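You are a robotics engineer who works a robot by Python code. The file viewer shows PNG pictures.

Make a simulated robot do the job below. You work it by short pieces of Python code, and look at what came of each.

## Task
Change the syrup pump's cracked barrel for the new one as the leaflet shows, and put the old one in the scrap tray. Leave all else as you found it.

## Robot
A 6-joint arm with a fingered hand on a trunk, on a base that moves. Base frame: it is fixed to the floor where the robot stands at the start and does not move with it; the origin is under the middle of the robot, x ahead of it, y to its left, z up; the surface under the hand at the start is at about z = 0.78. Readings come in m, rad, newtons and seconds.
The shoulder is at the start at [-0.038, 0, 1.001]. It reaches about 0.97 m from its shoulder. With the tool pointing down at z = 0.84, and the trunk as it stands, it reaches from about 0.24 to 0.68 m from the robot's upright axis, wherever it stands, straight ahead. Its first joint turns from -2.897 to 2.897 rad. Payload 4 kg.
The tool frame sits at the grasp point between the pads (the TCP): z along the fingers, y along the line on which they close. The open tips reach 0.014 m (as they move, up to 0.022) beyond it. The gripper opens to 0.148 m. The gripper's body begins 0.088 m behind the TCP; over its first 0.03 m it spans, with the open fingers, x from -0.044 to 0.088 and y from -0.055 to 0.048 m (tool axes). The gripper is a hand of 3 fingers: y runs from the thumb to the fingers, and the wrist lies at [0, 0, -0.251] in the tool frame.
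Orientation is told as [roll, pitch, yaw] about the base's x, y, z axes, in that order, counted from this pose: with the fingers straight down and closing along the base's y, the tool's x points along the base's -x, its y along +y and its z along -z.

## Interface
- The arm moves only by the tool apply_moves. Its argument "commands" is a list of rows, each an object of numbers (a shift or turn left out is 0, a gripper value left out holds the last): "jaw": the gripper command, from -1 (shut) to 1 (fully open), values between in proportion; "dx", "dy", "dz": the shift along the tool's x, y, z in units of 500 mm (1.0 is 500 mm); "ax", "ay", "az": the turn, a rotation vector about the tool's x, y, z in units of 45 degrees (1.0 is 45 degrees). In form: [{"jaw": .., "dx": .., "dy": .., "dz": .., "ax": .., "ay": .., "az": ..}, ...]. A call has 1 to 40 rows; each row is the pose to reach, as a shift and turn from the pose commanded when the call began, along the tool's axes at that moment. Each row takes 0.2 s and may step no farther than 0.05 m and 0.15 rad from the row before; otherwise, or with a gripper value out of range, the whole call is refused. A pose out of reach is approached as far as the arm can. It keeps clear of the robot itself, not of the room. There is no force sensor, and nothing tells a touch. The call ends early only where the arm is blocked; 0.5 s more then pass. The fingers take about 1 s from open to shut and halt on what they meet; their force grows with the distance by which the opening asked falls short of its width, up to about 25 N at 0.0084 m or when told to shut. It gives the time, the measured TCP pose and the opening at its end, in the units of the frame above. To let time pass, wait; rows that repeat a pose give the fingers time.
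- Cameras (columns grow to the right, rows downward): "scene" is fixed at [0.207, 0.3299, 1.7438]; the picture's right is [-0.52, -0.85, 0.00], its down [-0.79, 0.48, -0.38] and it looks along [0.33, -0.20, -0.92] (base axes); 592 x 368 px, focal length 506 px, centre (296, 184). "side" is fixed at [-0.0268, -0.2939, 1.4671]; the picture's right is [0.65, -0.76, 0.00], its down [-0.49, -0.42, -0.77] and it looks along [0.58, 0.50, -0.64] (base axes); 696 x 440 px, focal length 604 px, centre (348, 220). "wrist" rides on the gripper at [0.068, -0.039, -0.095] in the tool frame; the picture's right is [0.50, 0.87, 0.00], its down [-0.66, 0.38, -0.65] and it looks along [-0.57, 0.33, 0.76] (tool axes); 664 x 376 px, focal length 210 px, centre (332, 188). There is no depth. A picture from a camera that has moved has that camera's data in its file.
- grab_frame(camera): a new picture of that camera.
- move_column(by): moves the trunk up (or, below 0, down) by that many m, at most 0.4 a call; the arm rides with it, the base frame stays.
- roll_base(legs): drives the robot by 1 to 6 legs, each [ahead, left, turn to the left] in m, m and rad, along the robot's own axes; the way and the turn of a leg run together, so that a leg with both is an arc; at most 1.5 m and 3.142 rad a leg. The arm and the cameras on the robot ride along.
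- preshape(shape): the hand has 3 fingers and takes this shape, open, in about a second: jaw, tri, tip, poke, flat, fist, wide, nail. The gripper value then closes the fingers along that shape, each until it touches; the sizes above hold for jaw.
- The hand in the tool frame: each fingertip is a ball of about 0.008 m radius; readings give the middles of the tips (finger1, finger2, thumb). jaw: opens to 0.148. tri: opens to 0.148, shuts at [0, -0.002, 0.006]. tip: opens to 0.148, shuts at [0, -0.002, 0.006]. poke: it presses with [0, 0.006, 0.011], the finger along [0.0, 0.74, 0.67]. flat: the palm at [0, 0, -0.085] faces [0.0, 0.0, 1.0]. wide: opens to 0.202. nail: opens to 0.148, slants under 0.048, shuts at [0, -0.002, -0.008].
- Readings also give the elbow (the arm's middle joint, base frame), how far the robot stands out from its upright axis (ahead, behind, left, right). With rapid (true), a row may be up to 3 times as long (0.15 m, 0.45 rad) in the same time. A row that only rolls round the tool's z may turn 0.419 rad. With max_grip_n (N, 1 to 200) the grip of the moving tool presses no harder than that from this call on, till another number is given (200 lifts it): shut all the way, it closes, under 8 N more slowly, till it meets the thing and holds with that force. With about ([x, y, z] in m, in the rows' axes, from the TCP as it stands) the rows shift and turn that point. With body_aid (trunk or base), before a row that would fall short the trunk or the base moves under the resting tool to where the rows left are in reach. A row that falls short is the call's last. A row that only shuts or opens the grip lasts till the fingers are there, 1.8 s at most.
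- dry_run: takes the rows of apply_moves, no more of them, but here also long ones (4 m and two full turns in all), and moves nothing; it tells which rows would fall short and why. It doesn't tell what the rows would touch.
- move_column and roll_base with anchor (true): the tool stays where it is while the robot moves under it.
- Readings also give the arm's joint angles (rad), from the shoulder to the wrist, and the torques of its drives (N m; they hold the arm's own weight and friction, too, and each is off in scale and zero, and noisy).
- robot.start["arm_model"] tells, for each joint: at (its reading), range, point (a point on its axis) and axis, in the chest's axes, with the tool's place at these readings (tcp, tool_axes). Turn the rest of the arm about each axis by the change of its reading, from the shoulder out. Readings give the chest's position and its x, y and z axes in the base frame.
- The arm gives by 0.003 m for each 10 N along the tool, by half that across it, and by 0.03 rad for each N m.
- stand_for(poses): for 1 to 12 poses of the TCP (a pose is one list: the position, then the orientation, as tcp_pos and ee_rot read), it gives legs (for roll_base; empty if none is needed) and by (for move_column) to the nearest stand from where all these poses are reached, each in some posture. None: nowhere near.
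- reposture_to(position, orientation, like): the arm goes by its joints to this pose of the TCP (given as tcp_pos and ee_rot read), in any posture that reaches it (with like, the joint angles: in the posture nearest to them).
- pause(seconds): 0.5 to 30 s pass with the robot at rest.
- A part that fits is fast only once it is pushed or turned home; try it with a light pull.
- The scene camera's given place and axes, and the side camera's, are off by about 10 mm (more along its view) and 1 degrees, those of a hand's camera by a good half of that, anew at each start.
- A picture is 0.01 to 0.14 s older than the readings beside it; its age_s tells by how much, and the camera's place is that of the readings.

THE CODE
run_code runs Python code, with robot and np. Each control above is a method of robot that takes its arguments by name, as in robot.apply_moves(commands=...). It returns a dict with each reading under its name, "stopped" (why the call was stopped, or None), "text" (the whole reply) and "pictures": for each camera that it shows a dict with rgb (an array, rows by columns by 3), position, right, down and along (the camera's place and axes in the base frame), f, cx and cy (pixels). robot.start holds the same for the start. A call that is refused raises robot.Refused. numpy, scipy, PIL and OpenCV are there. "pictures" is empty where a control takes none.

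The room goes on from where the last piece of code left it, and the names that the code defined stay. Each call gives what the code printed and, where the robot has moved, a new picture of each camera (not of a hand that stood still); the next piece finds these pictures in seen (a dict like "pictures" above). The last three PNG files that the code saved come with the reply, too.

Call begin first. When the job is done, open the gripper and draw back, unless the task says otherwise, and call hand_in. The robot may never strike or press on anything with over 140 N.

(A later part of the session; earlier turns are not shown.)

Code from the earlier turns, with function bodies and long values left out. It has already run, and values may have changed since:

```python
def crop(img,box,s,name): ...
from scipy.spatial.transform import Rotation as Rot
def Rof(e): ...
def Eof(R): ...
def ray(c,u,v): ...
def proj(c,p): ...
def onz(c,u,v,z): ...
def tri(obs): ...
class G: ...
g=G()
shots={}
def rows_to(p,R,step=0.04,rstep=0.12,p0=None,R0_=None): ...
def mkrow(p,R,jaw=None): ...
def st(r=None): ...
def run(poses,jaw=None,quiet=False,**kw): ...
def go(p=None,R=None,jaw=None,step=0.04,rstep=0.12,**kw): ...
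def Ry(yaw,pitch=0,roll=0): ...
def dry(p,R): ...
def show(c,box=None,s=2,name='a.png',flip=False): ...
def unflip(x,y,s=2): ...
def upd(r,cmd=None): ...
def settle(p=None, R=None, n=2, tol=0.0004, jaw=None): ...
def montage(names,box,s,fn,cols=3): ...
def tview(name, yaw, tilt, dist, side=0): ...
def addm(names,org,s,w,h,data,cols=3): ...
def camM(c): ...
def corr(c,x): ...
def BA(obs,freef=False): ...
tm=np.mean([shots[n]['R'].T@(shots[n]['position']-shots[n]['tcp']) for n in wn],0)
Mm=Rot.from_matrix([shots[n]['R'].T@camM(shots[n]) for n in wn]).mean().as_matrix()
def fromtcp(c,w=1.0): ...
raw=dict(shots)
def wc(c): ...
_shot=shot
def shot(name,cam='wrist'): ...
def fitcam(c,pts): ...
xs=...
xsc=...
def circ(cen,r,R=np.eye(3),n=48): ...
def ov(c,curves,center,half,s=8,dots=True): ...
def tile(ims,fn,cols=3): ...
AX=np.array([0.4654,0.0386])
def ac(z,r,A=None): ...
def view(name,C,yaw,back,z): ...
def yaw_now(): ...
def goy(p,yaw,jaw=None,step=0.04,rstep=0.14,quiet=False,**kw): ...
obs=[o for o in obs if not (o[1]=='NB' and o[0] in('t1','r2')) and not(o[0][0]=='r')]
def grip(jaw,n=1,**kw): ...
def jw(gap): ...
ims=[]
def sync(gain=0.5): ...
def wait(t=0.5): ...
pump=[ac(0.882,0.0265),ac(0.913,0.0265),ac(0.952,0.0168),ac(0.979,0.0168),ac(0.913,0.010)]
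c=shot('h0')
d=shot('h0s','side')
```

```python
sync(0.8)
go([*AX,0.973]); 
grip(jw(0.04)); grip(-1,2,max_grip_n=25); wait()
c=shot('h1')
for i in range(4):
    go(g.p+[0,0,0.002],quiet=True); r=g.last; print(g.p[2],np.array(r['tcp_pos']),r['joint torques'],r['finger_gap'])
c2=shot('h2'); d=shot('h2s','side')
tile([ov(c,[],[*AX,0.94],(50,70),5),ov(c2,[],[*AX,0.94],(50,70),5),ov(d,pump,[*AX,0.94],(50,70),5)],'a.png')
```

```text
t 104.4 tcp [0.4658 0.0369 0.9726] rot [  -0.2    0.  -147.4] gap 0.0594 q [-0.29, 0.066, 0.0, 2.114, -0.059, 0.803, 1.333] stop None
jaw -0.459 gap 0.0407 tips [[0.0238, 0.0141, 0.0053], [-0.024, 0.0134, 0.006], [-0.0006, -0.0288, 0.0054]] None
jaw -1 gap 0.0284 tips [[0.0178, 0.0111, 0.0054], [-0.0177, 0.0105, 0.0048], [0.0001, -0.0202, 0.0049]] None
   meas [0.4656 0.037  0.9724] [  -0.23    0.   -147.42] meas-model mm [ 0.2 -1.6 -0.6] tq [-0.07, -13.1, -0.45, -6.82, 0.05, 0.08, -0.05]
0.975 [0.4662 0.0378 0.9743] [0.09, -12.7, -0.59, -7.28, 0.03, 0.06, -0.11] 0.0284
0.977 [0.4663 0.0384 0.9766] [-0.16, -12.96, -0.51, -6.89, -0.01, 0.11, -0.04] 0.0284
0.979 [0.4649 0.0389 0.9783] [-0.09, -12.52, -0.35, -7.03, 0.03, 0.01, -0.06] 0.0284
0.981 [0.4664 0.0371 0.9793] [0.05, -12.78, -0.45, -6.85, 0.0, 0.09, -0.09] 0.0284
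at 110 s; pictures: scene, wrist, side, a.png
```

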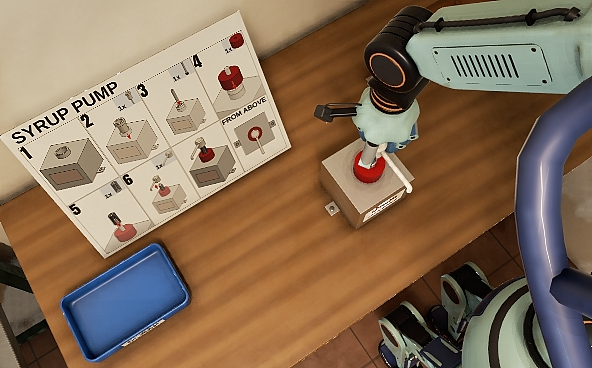

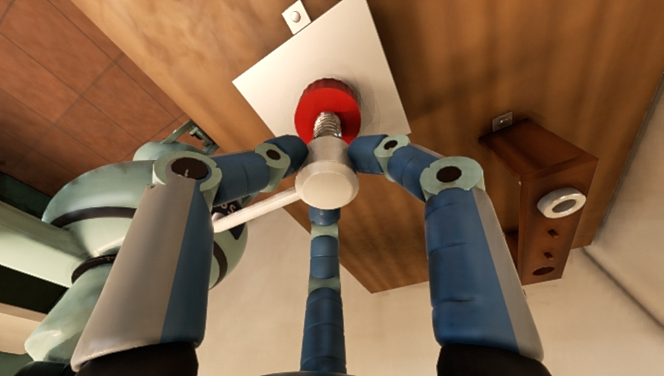

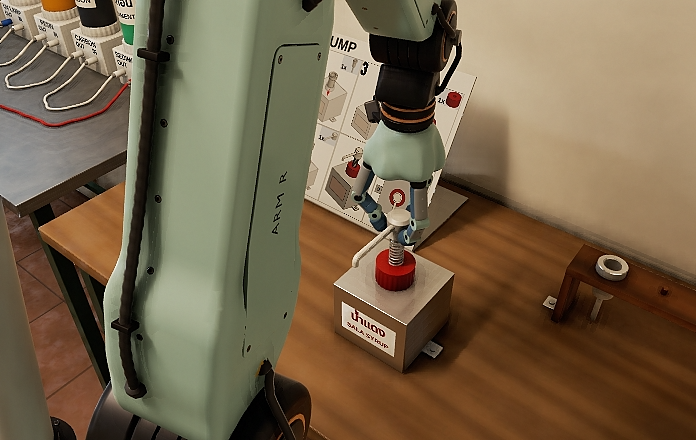

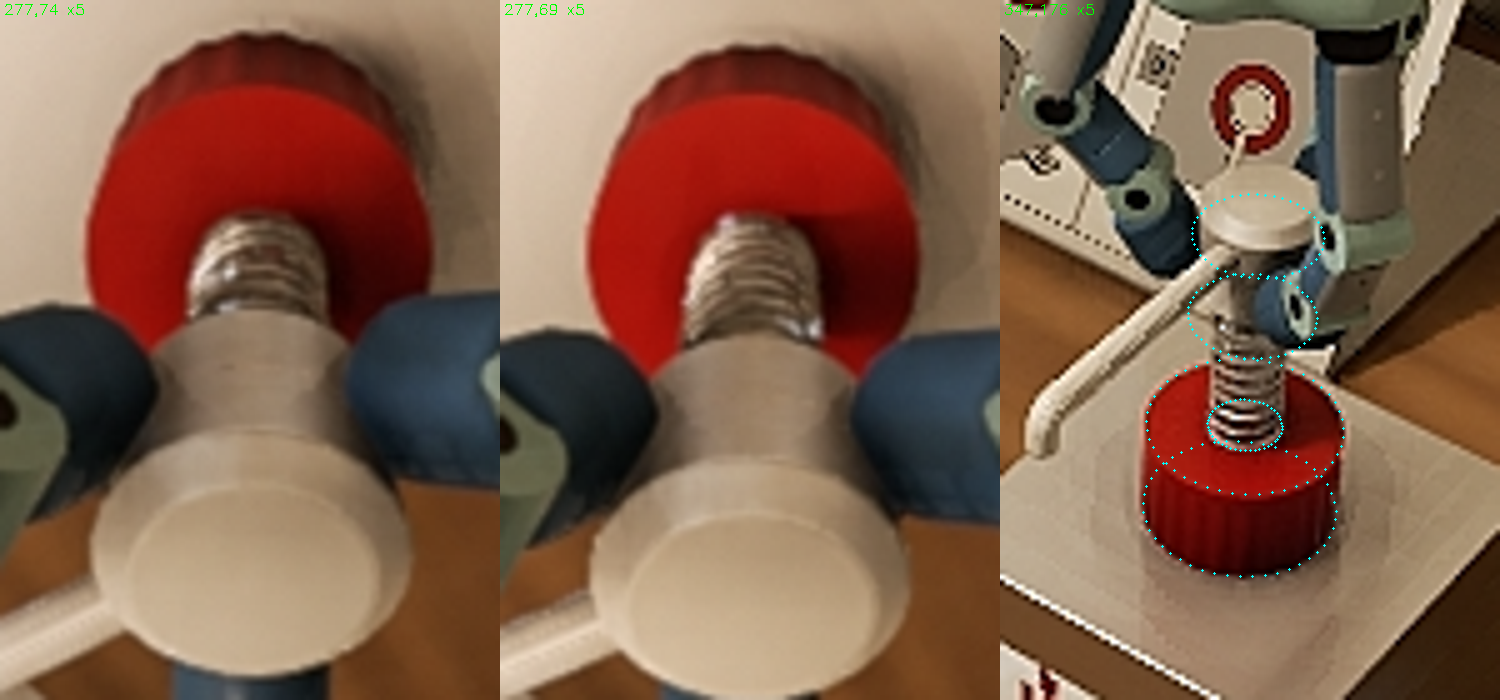

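```python
def steps(dv,n,lim=0.005):
    for i in range(n):
        go(g.p+np.array(dv),quiet=True); r=g.last; e=np.array(r['tcp_pos'])-g.p
        print(g.p.round(4),(e*1000).round(1),np.degrees(r['ee_rot']).round(1),r['joint torques'],r['finger_gap'])
        if r['stopped'] or np.linalg.norm(e)>lim: print('halt'); break
steps([0,0,0.003],5)
c2=shot('h3'); d=shot('h3s','side')
tile([ov(c2,[],[*AX,0.95],(50,70),6),ov(d,[],[*AX,0.95],(50,70),6)],'a.png')
```

```text
[0.4654 0.0386 0.984 ] [ 0.3  0.4 -0.7] [  -0.3    0.  -147.4] [-0.18, -13.03, -0.27, -7.04, 0.02, 0.1, -0.04] 0.0284
[0.4654 0.0386 0.987 ] [ 0.4  0.  -1.7] [  -0.3    0.  -147.4] [-0.28, -12.82, -0.24, -7.12, -0.01, 0.11, -0.04] 0.0284
[0.4654 0.0386 0.99  ] [ 1.3 -1.   0.1] [  -0.3    0.  -147.4] [-0.29, -12.68, -0.28, -6.99, 0.02, 0.1, -0.1] 0.0284
[0.4654 0.0386 0.993 ] [ 0.9  0.3 -1.2] [  -0.3    0.  -147.4] [-0.18, -13.04, -0.29, -7.22, 0.04, 0.12, -0.08] 0.0284
[0.4654 0.0386 0.996 ] [ 0.5 -1.1 -0.5] [  -0.2    0.1 -147.4] [0.02, -12.77, -0.22, -7.15, 0.03, 0.09, -0.07] 0.0284
at 113 s; pictures: scene, wrist, side, a.png
```

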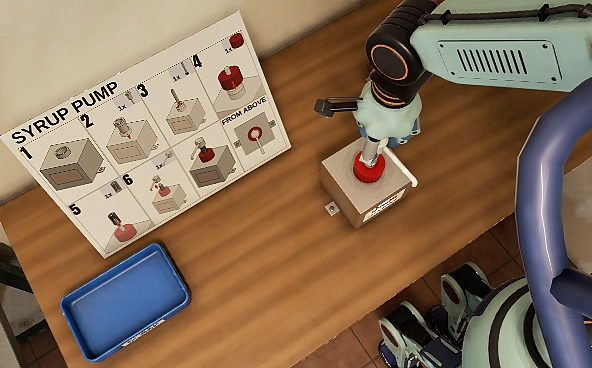

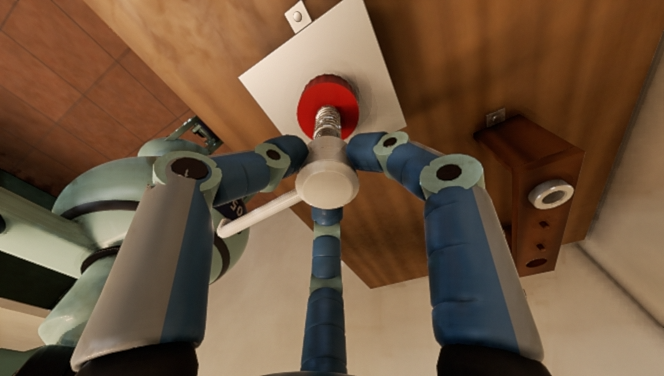

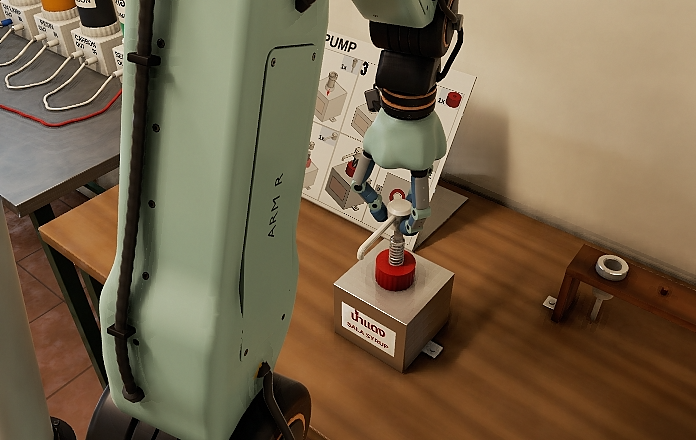

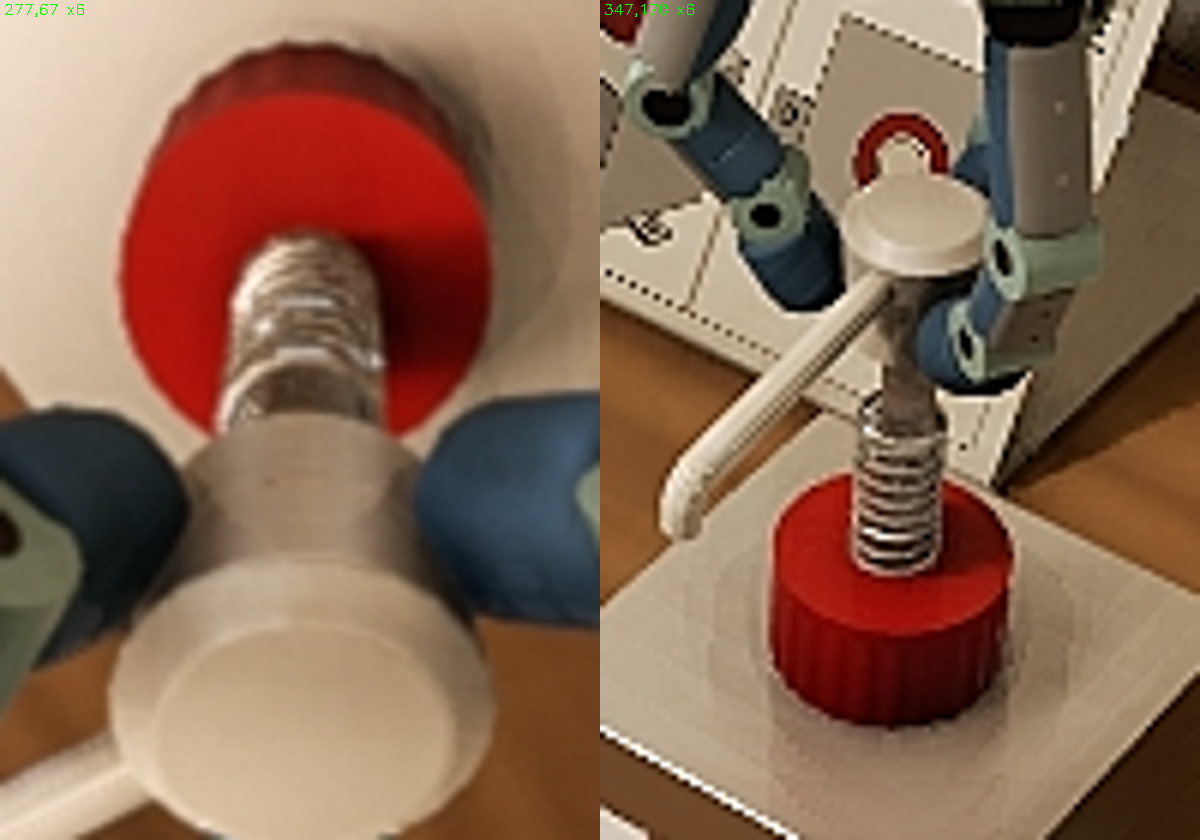

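```python
steps([0,0,0.003],5)
c2=shot('h4'); d=shot('h4s','side')
tile([ov(c2,[],[*AX,0.96],(50,70),6),ov(d,[],[*AX,0.96],(50,70),6)],'a.png')
```

```text
[0.4654 0.0386 0.999 ] [-0.4 -0.3  0.3] [  -0.2    0.1 -147.4] [-0.37, -11.9, -0.16, -7.38, 0.02, 0.1, -0.08] 0.0284
[0.4654 0.0386 1.002 ] [ 0.9 -1.8  1.7] [  -0.3    0.  -147.4] [-0.1, -12.28, -0.28, -7.26, 0.04, 0.05, -0.11] 0.0284
[0.4654 0.0386 1.005 ] [-0.4  0.   0.4] [  -0.2    0.  -147.4] [0.01, -12.41, -0.43, -7.48, 0.04, 0.1, -0.1] 0.0284
[0.4654 0.0386 1.008 ] [0.9 0.  0. ] [  -0.3    0.  -147.4] [-0.35, -12.31, -0.61, -7.41, 0.03, 0.07, -0.05] 0.0284
[0.4654 0.0386 1.011 ] [ 1.1  0.2 -2.6] [  -0.3   -0.1 -147.4] [-0.4, -15.0, -0.39, -9.28, -0.09, 0.01, -0.05] 0.0284
at 115 s; pictures: scene, wrist, side, a.png
```

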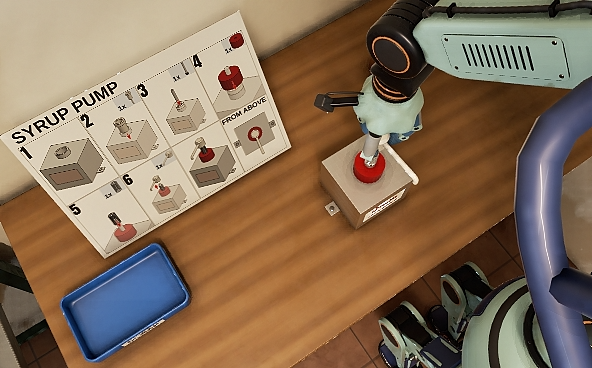

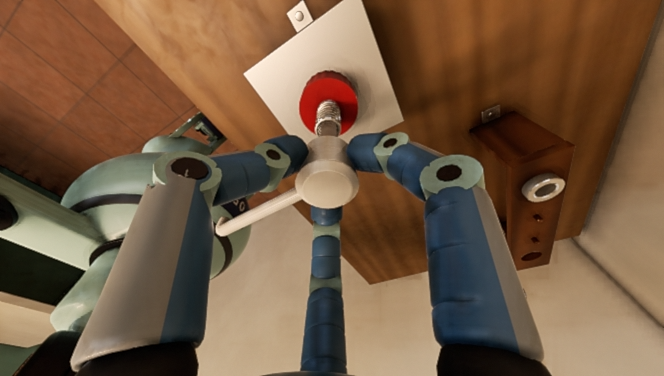

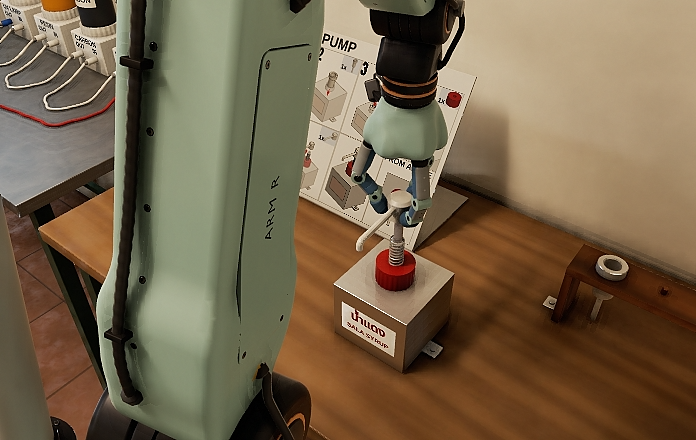

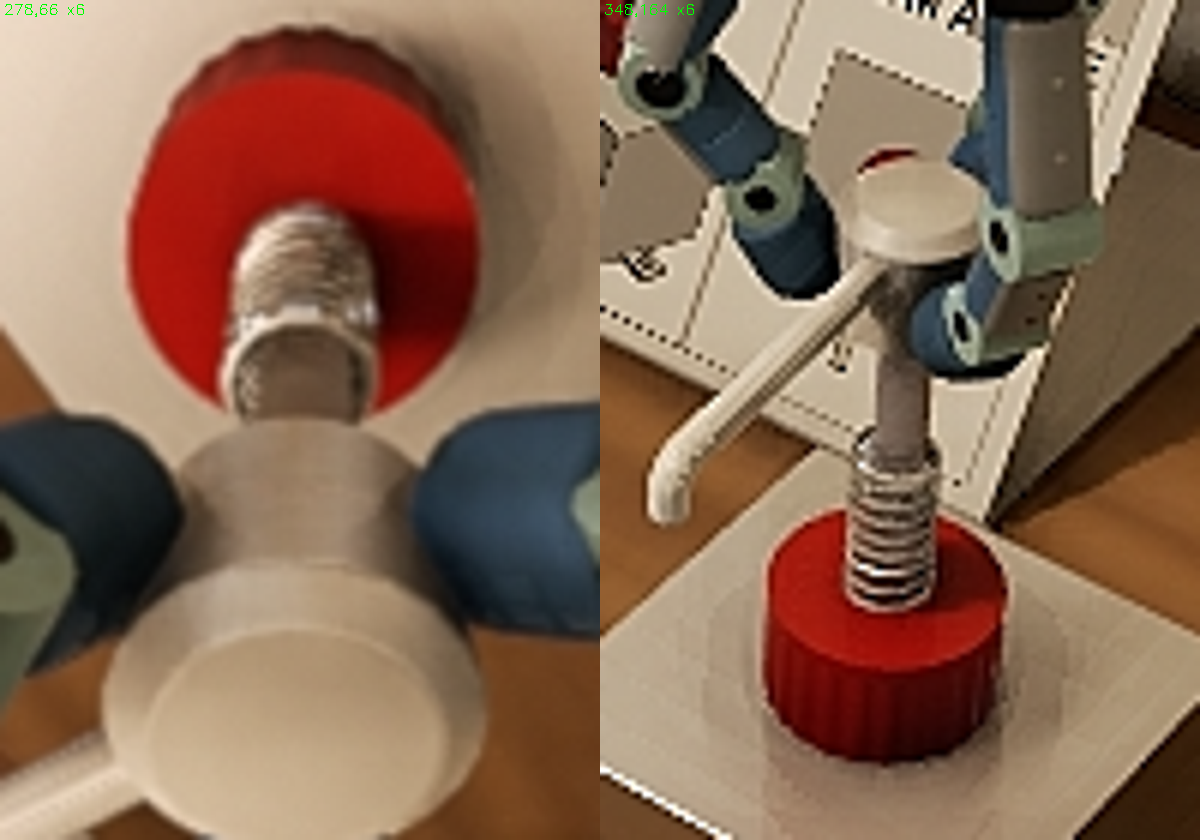

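```python
steps([0,0,0.0015],5,lim=0.009)
c2=shot('h5'); d=shot('h5s','side')
tile([ov(c2,[],[*AX,0.96],(50,70),6),ov(d,[],[*AX,0.96],(50,70),6)],'a.png')
```

```text
[0.4654 0.0386 1.0125] [ 1.   0.5 -3.6] [  -0.3   -0.1 -147.4] [-0.29, -16.55, -0.4, -9.87, -0.06, -0.09, -0.07] 0.0285
[0.4654 0.0386 1.014 ] [ 1.  -0.8 -1.9] [  -0.3    0.  -147.4] [0.35, -16.2, -0.39, -10.29, -0.19, 0.03, -0.12] 0.0285
[0.4654 0.0386 1.0155] [ 1.4 -1.  -1. ] [  -0.3    0.1 -147.4] [0.17, -13.89, -0.44, -8.4, -0.06, 0.1, -0.07] 0.0284
[0.4654 0.0386 1.017 ] [ 1.5 -1.  -2. ] [  -0.2    0.  -147.4] [-0.06, -12.9, -0.46, -8.4, 0.0, 0.06, -0.07] 0.0284
[0.4654 0.0386 1.0185] [ 1.9 -2.3 -1. ] [  -0.2    0.1 -147.4] [0.34, -12.29, -0.16, -7.32, 0.02, 0.13, -0.08] 0.0287
at 118 s; pictures: scene, wrist, side, a.png
```

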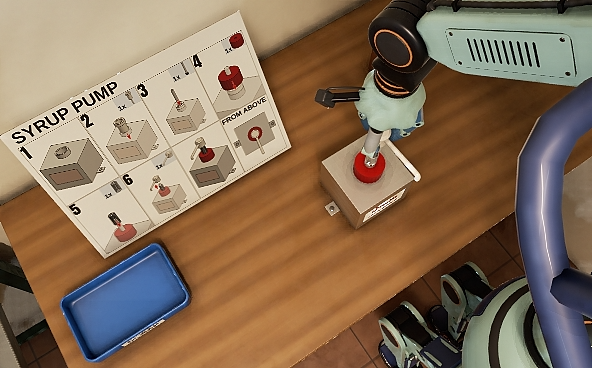

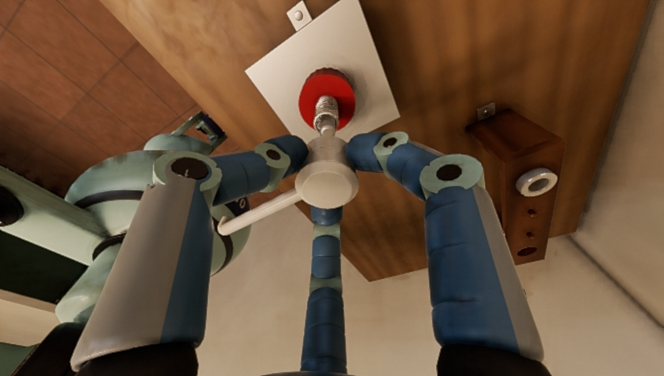

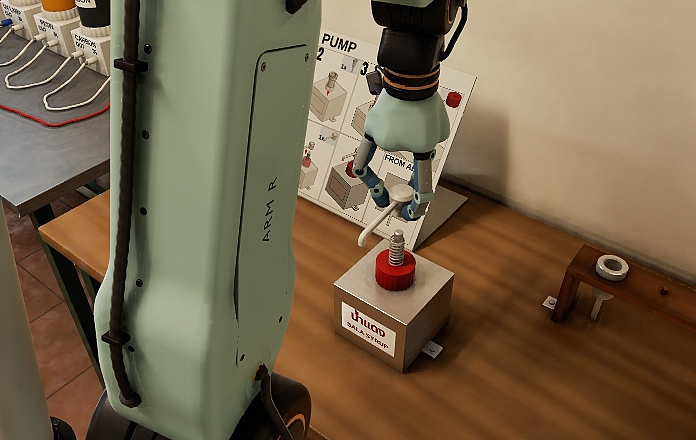

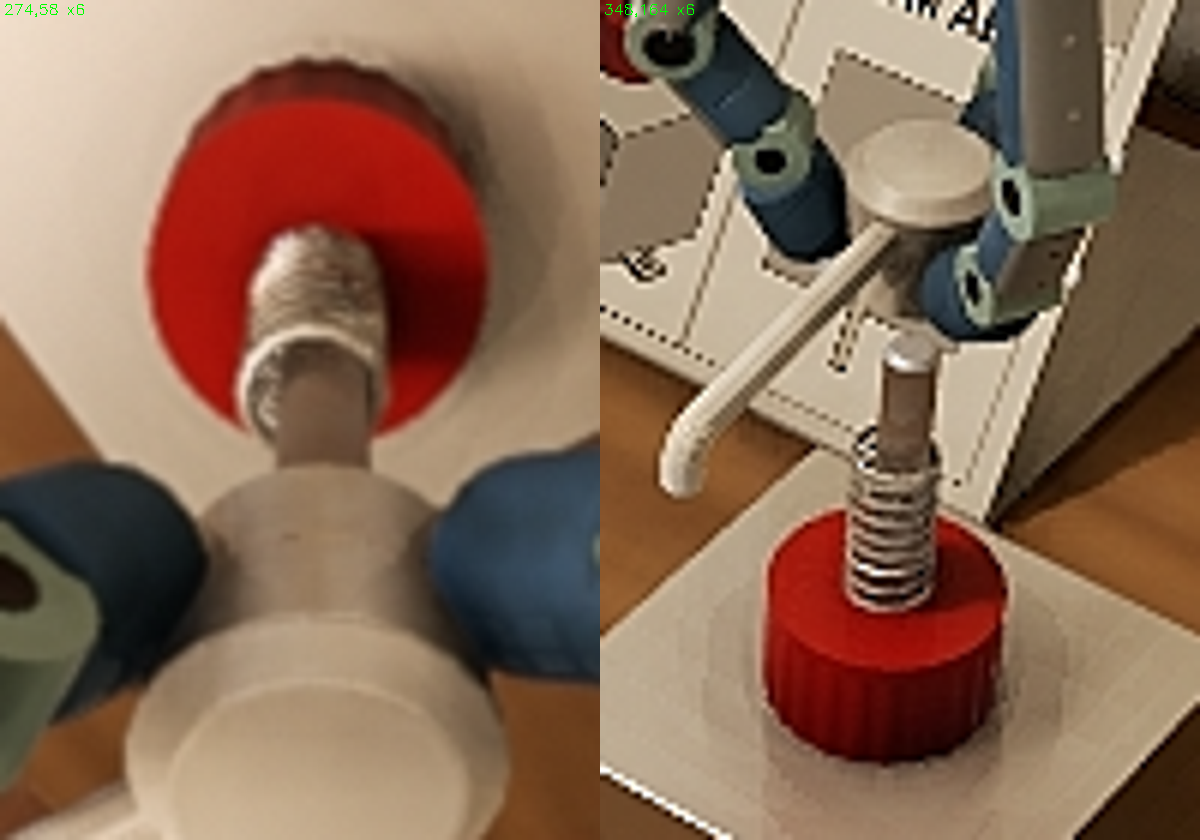

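```python
go(g.p+[0,0,0.03]); wait(1.0)
c=shot('h6'); d=shot('h6s','side')
rod=[ac(0.913,0.010),ac(0.950,0.010),ac(0.965,0.006)]
tile([ov(c,rod,[*AX,0.96],(50,70),6),ov(d,rod,[*AX,0.96],(50,70),6)],'a.png')
P1=np.array([0.6672,-0.2522]);P2=np.array([0.6701,-0.3182]);HO=np.array([0.6728,-0.383]);NB=np.array([0.6647,-0.1833])
go([*P1,1.05]); go([*P1,0.96]); wait(); sync(0.4)
c=shot('h7')
def peg(A): return [ac(0.888,0.0035,A),ac(0.8985,0.0035,A)]
tile([ov(c,peg(P1)+peg(P2)+[ac(0.899,0.021,NB)],[*P1,0.92],(90,90),6)],'b.png')
```

```text
t 118.5 tcp [0.4658 0.0373 1.0473] rot [  -0.2    0.1 -147.4] gap 0.0287 q [-0.298, -0.044, 0.0, 2.002, -0.052, 1.023, 1.328] stop None
   meas [0.4673 0.0383 1.0485] [  -0.23    0.   -147.42] meas-model mm [ 1.9 -0.3  0. ] tq [-0.22, -11.47, -0.61, -7.52, 0.04, 0.03, -0.09]
t 121.7 tcp [ 0.6672 -0.2516  1.0486] rot [  -0.4    0.  -147.5] gap 0.0287 q [0.332, 0.532, 0.0, 1.119, 0.059, 1.34, 0.665] stop None
t 122.8 tcp [ 0.6685 -0.2504  0.9592] rot [  -0.1    0.2 -147.5] gap 0.0287 q [0.321, 0.593, 0.0, 1.272, 0.059, 1.117, 0.663] stop None
   meas [ 0.6686 -0.2504  0.9597] [   0.06    0.17 -147.48] meas-model mm [ 1.4  1.8 -0.3] tq [1.43, -23.48, -0.22, -7.83, 0.04, 0.05, -0.09]
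at 123 s; pictures: scene, wrist, side, a.png, b.png
```

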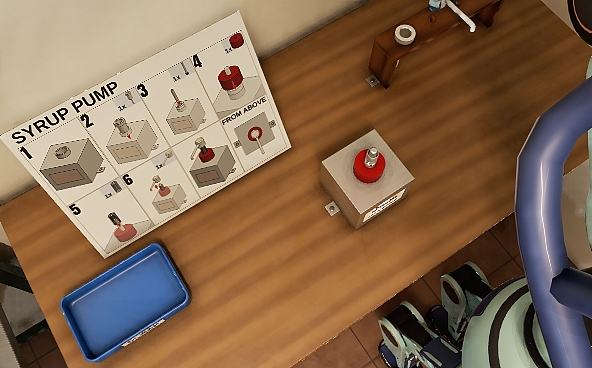

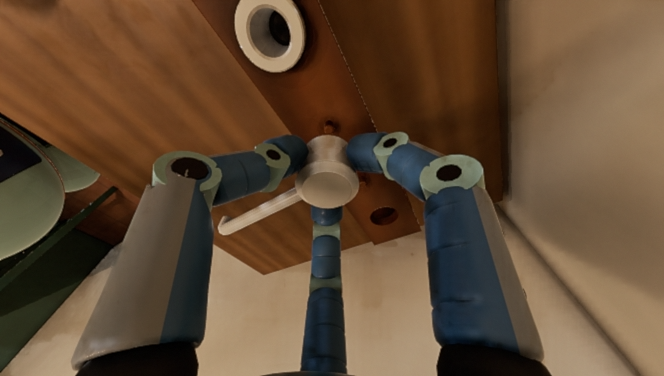

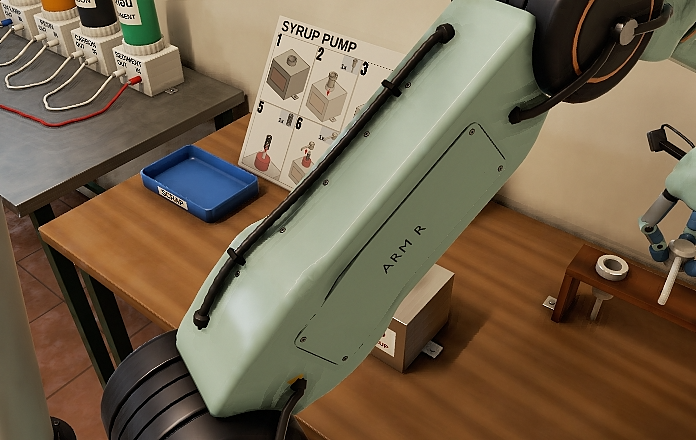

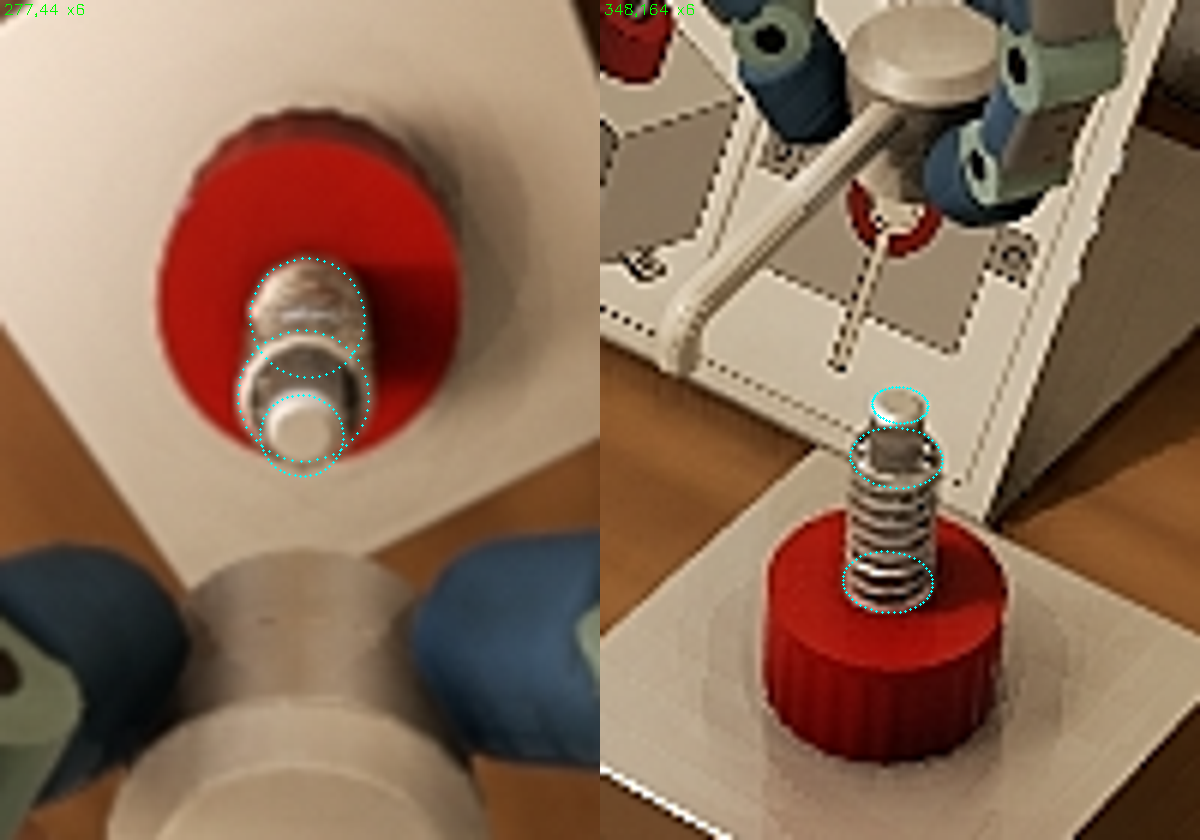

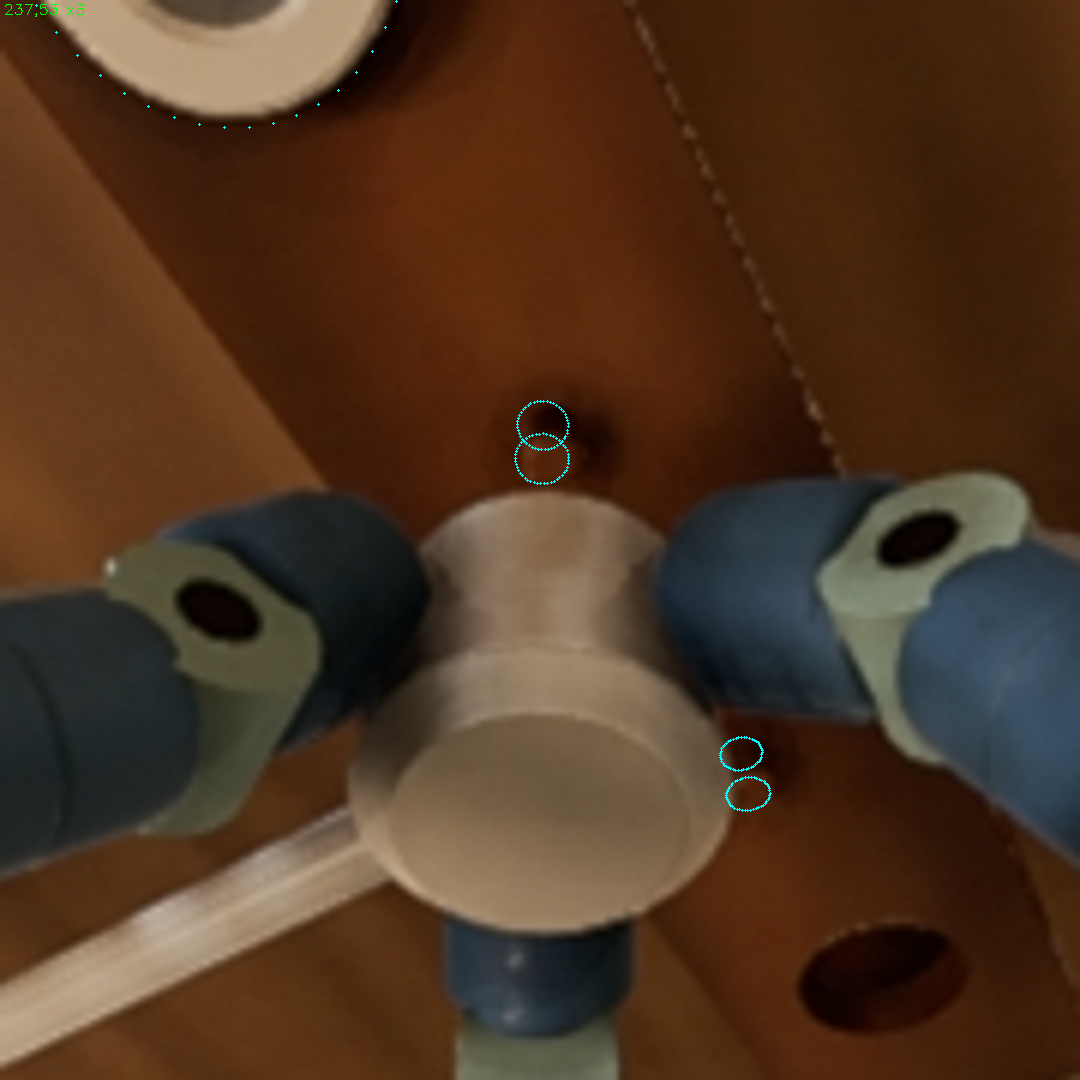

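```python
def bright(c,gam=0.55):
    d=dict(c); d['rgb']=(255*(np.asarray(c['rgb'])/255.)**gam).astype(np.uint8); return d
def tcirc(c,z,r,off=(0,0)):  # circle in tool frame, drawn with the mount only
    return circ(c['tp']+c['tR']@np.array([off[0],off[1],z]),r,c['tR'])
def shot(name,cam='wrist'):
    c=_shot(name,cam)
    if cam=='wrist':
        raw[name]=c; s=fromtcp(c,0.5); s['tR']=camM(s)@Mm.T; s['tp']=s['position']-s['tR']@tm; shots[name]=s; return wc(s)
    return corr(c,xs if cam=='side' else xsc)
go(g.p+[0.0002,-0.0026,0]); wait()
c=shot('h8'); print(c['tp'])
hz=0.9724
head=[tcirc(c,hz-0.952,0.0168),tcirc(c,hz-0.980,0.0168),tcirc(c,c['tp'][2]-0.8985,0.006)]
tile([ov(bright(c),head,[*P1,0.935],(45,60),9)],'a.png')
```

```text
t 123.8 tcp [ 0.6679 -0.2564  0.9589] rot [   0.1    0.2 -147.5] gap 0.0287 q [0.326, 0.595, 0.0, 1.269, 0.059, 1.119, 0.658] stop None
   meas [ 0.6678 -0.2563  0.959 ] [   0.06    0.17 -147.48] meas-model mm [-0.2 -2.2 -0.9] tq [1.33, -23.24, -0.27, -7.56, 0.03, 0.05, -0.04]
[ 0.6673 -0.2556  0.9588]
at 124 s; pictures: scene, wrist, side, a.png
```

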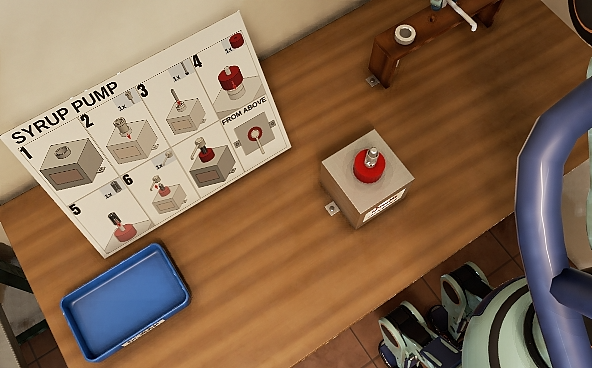

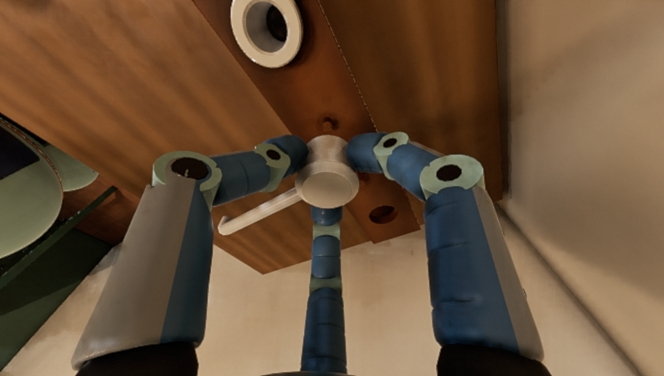

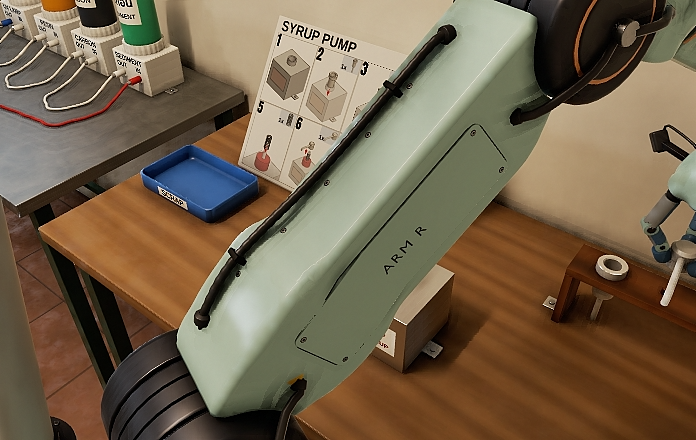

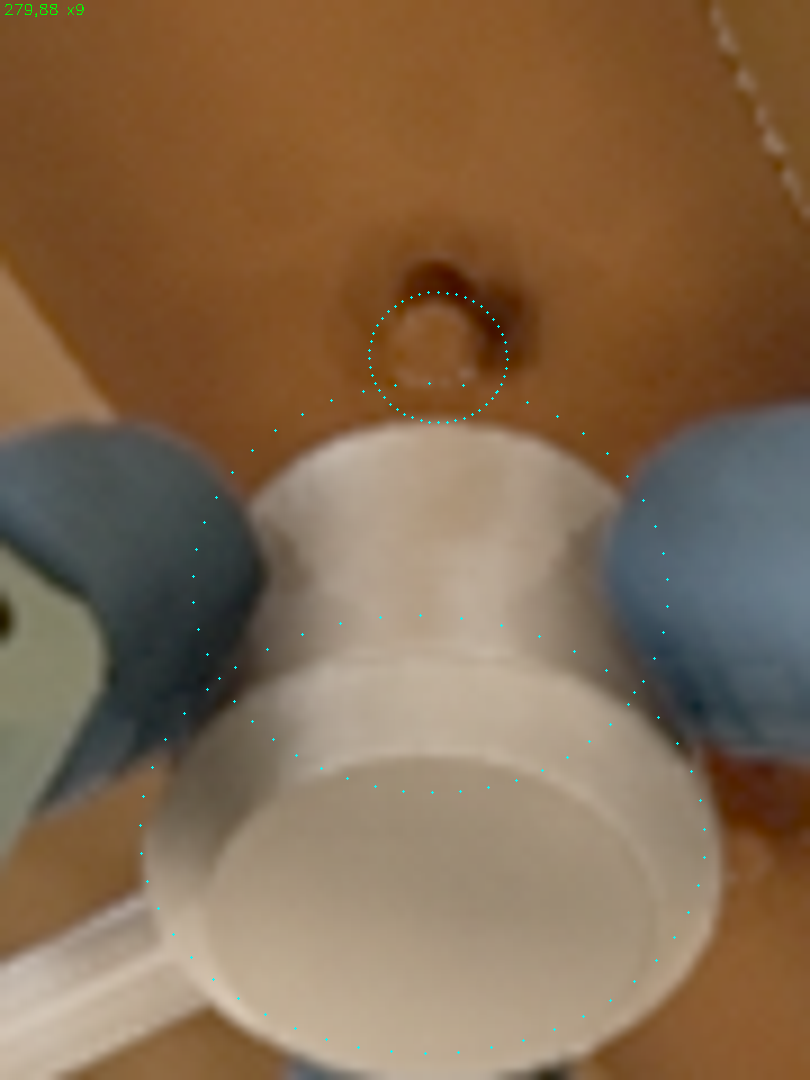

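```python
c6=wc(shots['h6']); d6=corr(shots['h6s'],xs)
def intool(c,p): 
    tR=camM(shots[c])@Mm.T; return tR.T@(p-(shots[c]['position']-tR@tm))
p,e=tri([(c6,327,188.6),(d6,348+325/6,164+45/6)]); print(p,e,intool('h6',p))
p0,e=tri([(wc(shots['h0']),330.3,184.8),(corr(shots['h0s'],xs),337+(1090-720)/6,176+272/6)]); print(p0,e)
for n,uv,z in [('h0',(330.3,184.8),p0[2])]: print(onz(wc(shots[n]),*uv,z))
ims=[]
for n in ['h0s','h2s','h6s']:
    d=corr(shots[n],xs); ims.append(ov(d,[],[*AX,shots[n]['tcp'][2]+0.005],(25,25),10)); print(n,shots[n]['tcp'])
tile(ims,'a.png')
```

```text
[0.4659 0.0378 1.0591] [array([-1.4, -0.6]), array([ 0.7, -0.2])] [-0.0005  0.0001 -0.011 ]
[0.4651 0.0382 0.9823] [array([-0.3, -0.1]), array([ 0.1, -0. ])]
[0.4652 0.038  0.9823]
h0s [0.4636 0.0392 0.9734]
h2s [0.4664 0.0371 0.9793]
h6s [0.4673 0.0383 1.0485]
at 124 s; pictures: a.png
```

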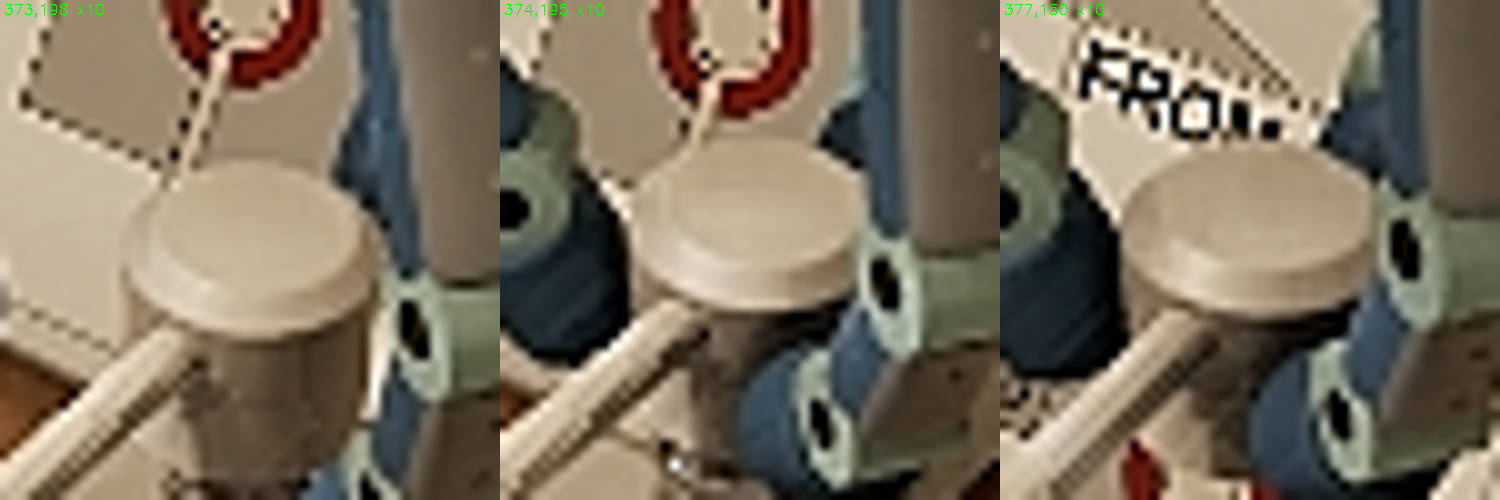

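```python
go(g.p+[0.0004,0.001,-0.035],step=0.015); wait()
steps([0,0,-0.003],6,lim=0.004)
c=shot('h9'); d=shot('h9s','side')
tile([ov(bright(c),[],[*P1,0.91],(60,60),6),ov(bright(d),[],[*P1,0.89],(60,60),6)],'a.png')
```

```text
t 125.3 tcp [ 0.6693 -0.2545  0.9229] rot [  -0.1    0.2 -147.5] gap 0.0287 q [0.323, 0.637, 0.0, 1.3, 0.061, 1.044, 0.658] stop None
   meas [ 0.6692 -0.2545  0.9232] [   0.06    0.17 -147.48] meas-model mm [ 0.8 -1.4 -1.7] tq [1.22, -23.8, -0.37, -7.36, 0.04, 0.05, -0.07]
[ 0.6684 -0.2531  0.9219] [-0.7 -0.7 -2.6] [   0.1    0.2 -147.5] [1.22, -23.7, -0.22, -7.37, 0.02, 0.01, -0.08] 0.0287
[ 0.6684 -0.2531  0.9189] [ 0.9 -1.  -2.3] [   0.1    0.2 -147.5] [1.26, -23.85, -0.41, -7.27, 0.07, 0.03, -0.09] 0.0287
[ 0.6684 -0.2531  0.9159] [ 0.1  0.1 -2.7] [   0.1    0.2 -147.5] [1.15, -23.99, -0.36, -7.37, 0.03, 0.05, -0.05] 0.0287
[ 0.6684 -0.2531  0.9129] [-0.4 -0.6 -3.2] [   0.1    0.2 -147.5] [1.22, -23.7, -0.62, -7.21, 0.03, 0.0, -0.06] 0.0287
[ 0.6684 -0.2531  0.9099] [ 1.5 -2.  -2.5] [  -0.1    0.2 -147.5] [1.61, -23.92, -0.41, -7.22, 0.03, -0.03, -0.13] 0.0287
[ 0.6684 -0.2531  0.9069] [-0.1 -1.5 -1.5] [   0.1    0.2 -147.5] [1.27, -21.65, -0.19, -6.65, -0.03, 0.07, -0.05] 0.0287
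at 129 s; pictures: scene, wrist, side, a.png
```

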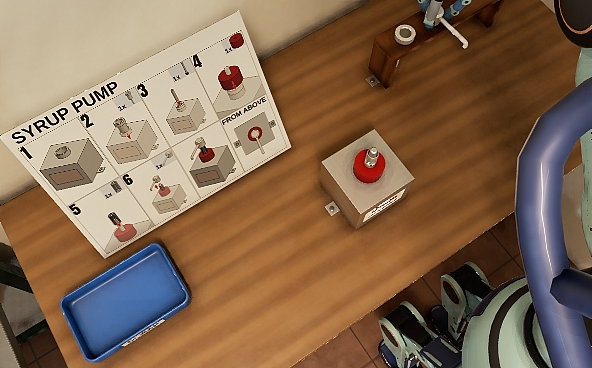

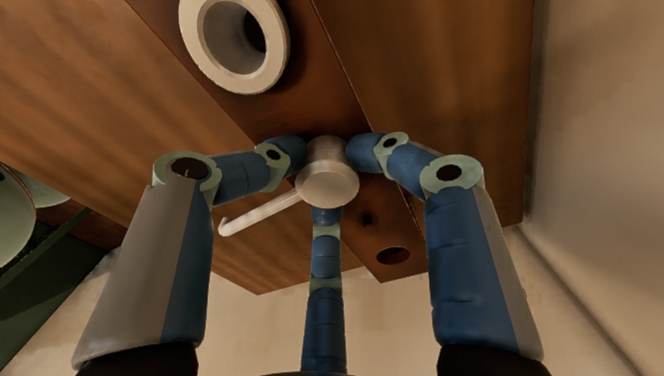

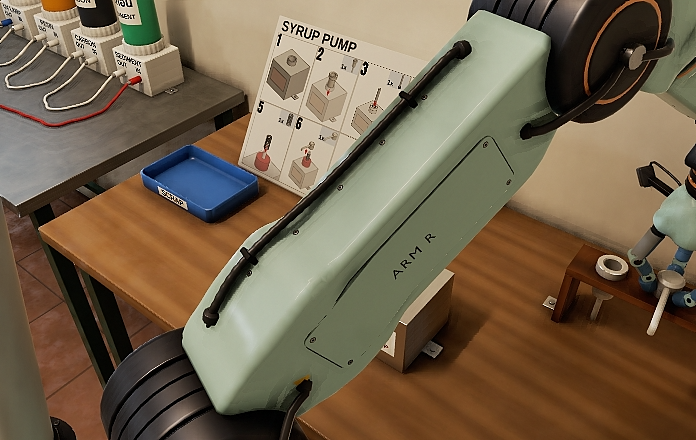

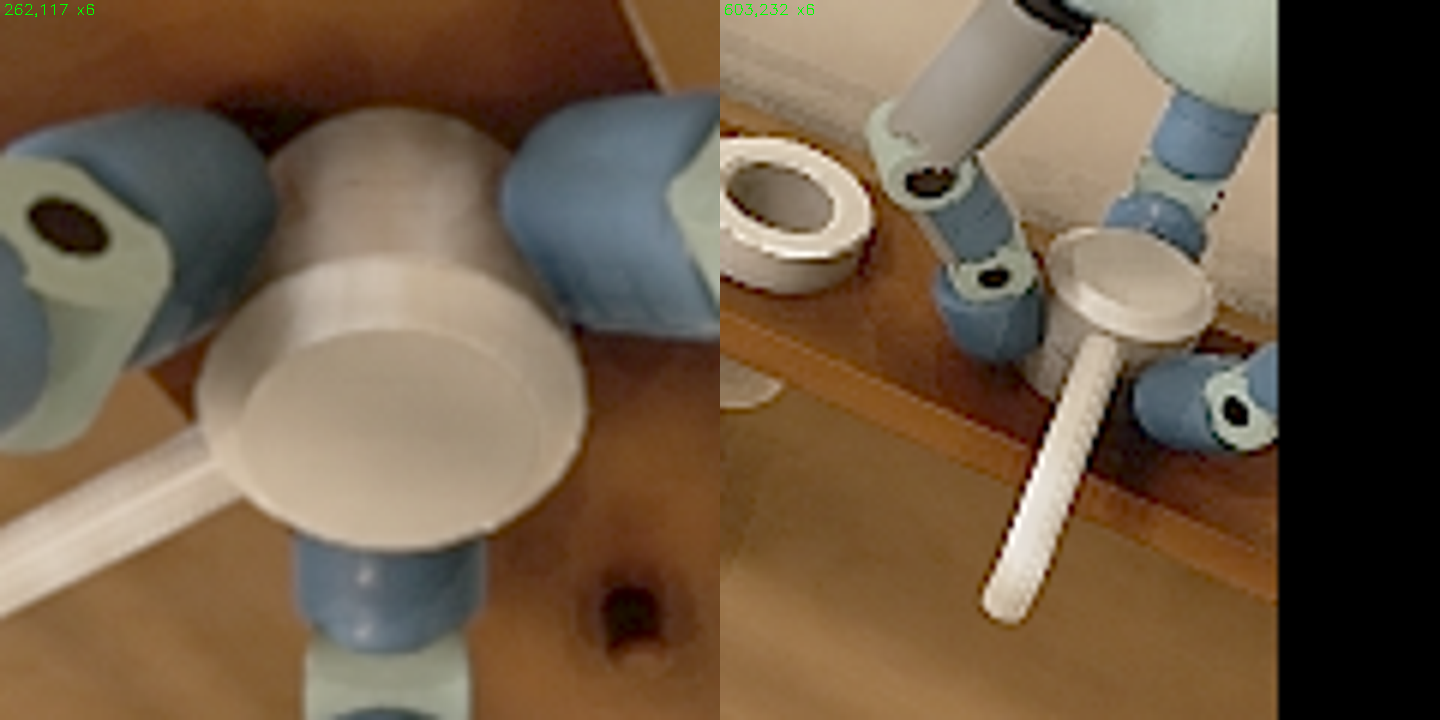

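```python
g.head_pose=(g.p.copy(),g.R.copy(),np.array(g.last['tcp_pos']))
grip(jw(0.036),2); grip(jw(0.055),2)
c=shot('h10')
go(g.p+[0,0,0.05],step=0.02); c2=shot('h11')
go([*P1,1.05]); go([*AX,1.04]); wait(); sync(0.4)
go([*AX,0.99]); wait(); sync(0.4)
c3=shot('s0'); d=shot('s0s','side')
tile([ov(bright(c),[],[*P1,0.91],(60,60),5),ov(bright(c2),[],[*P1,0.91],(60,60),5),ov(c3,rod,[*AX,0.94],(60,60),5),ov(d,rod,[*AX,0.94],(60,60),5)],'a.png',2)
```

```text
jaw -0.514 gap 0.0338 tips [[0.0211, 0.0112, 0.0063], [-0.0199, 0.0112, 0.0048], [0.0, -0.0244, 0.0051]] None
jaw -0.257 gap 0.0561 tips [[0.031, 0.0182, 0.0061], [-0.0302, 0.0171, 0.005], [0.0005, -0.0348, 0.0055]] None
t 132.0 tcp [ 0.6677 -0.2528  0.9542] rot [   0.1    0.2 -147.5] gap 0.0566 q [0.323, 0.599, 0.0, 1.276, 0.059, 1.108, 0.661] stop None
t 133.1 tcp [ 0.6675 -0.2524  1.0492] rot [   0.1    0.2 -147.5] gap 0.0566 q [0.332, 0.529, 0.0, 1.126, 0.056, 1.328, 0.667] stop None
t 135.3 tcp [0.4659 0.0373 1.0384] rot [   0.3    0.2 -147.4] gap 0.0566 q [-0.304, -0.033, 0.0, 2.021, -0.065, 0.993, 1.34] stop None
   meas [0.466  0.0372 1.0387] [   0.      0.06 -147.48] meas-model mm [ 0.6 -1.4 -1.3] tq [0.1, -10.79, -0.38, -7.35, 0.12, 0.08, -0.11]
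t 136.6 tcp [0.4644 0.0384 0.9906] rot [   0.     0.  -147.5] gap 0.0567 q [-0.297, 0.033, 0.0, 2.096, -0.066, 0.853, 1.342] stop None
   meas [0.4643 0.0386 0.9904] [   0.      0.06 -147.48] meas-model mm [-1.1  0.   0.4] tq [-0.06, -12.83, -0.22, -6.68, 0.04, 0.04, -0.08]
at 137 s; pictures: scene, wrist, side, a.png
```

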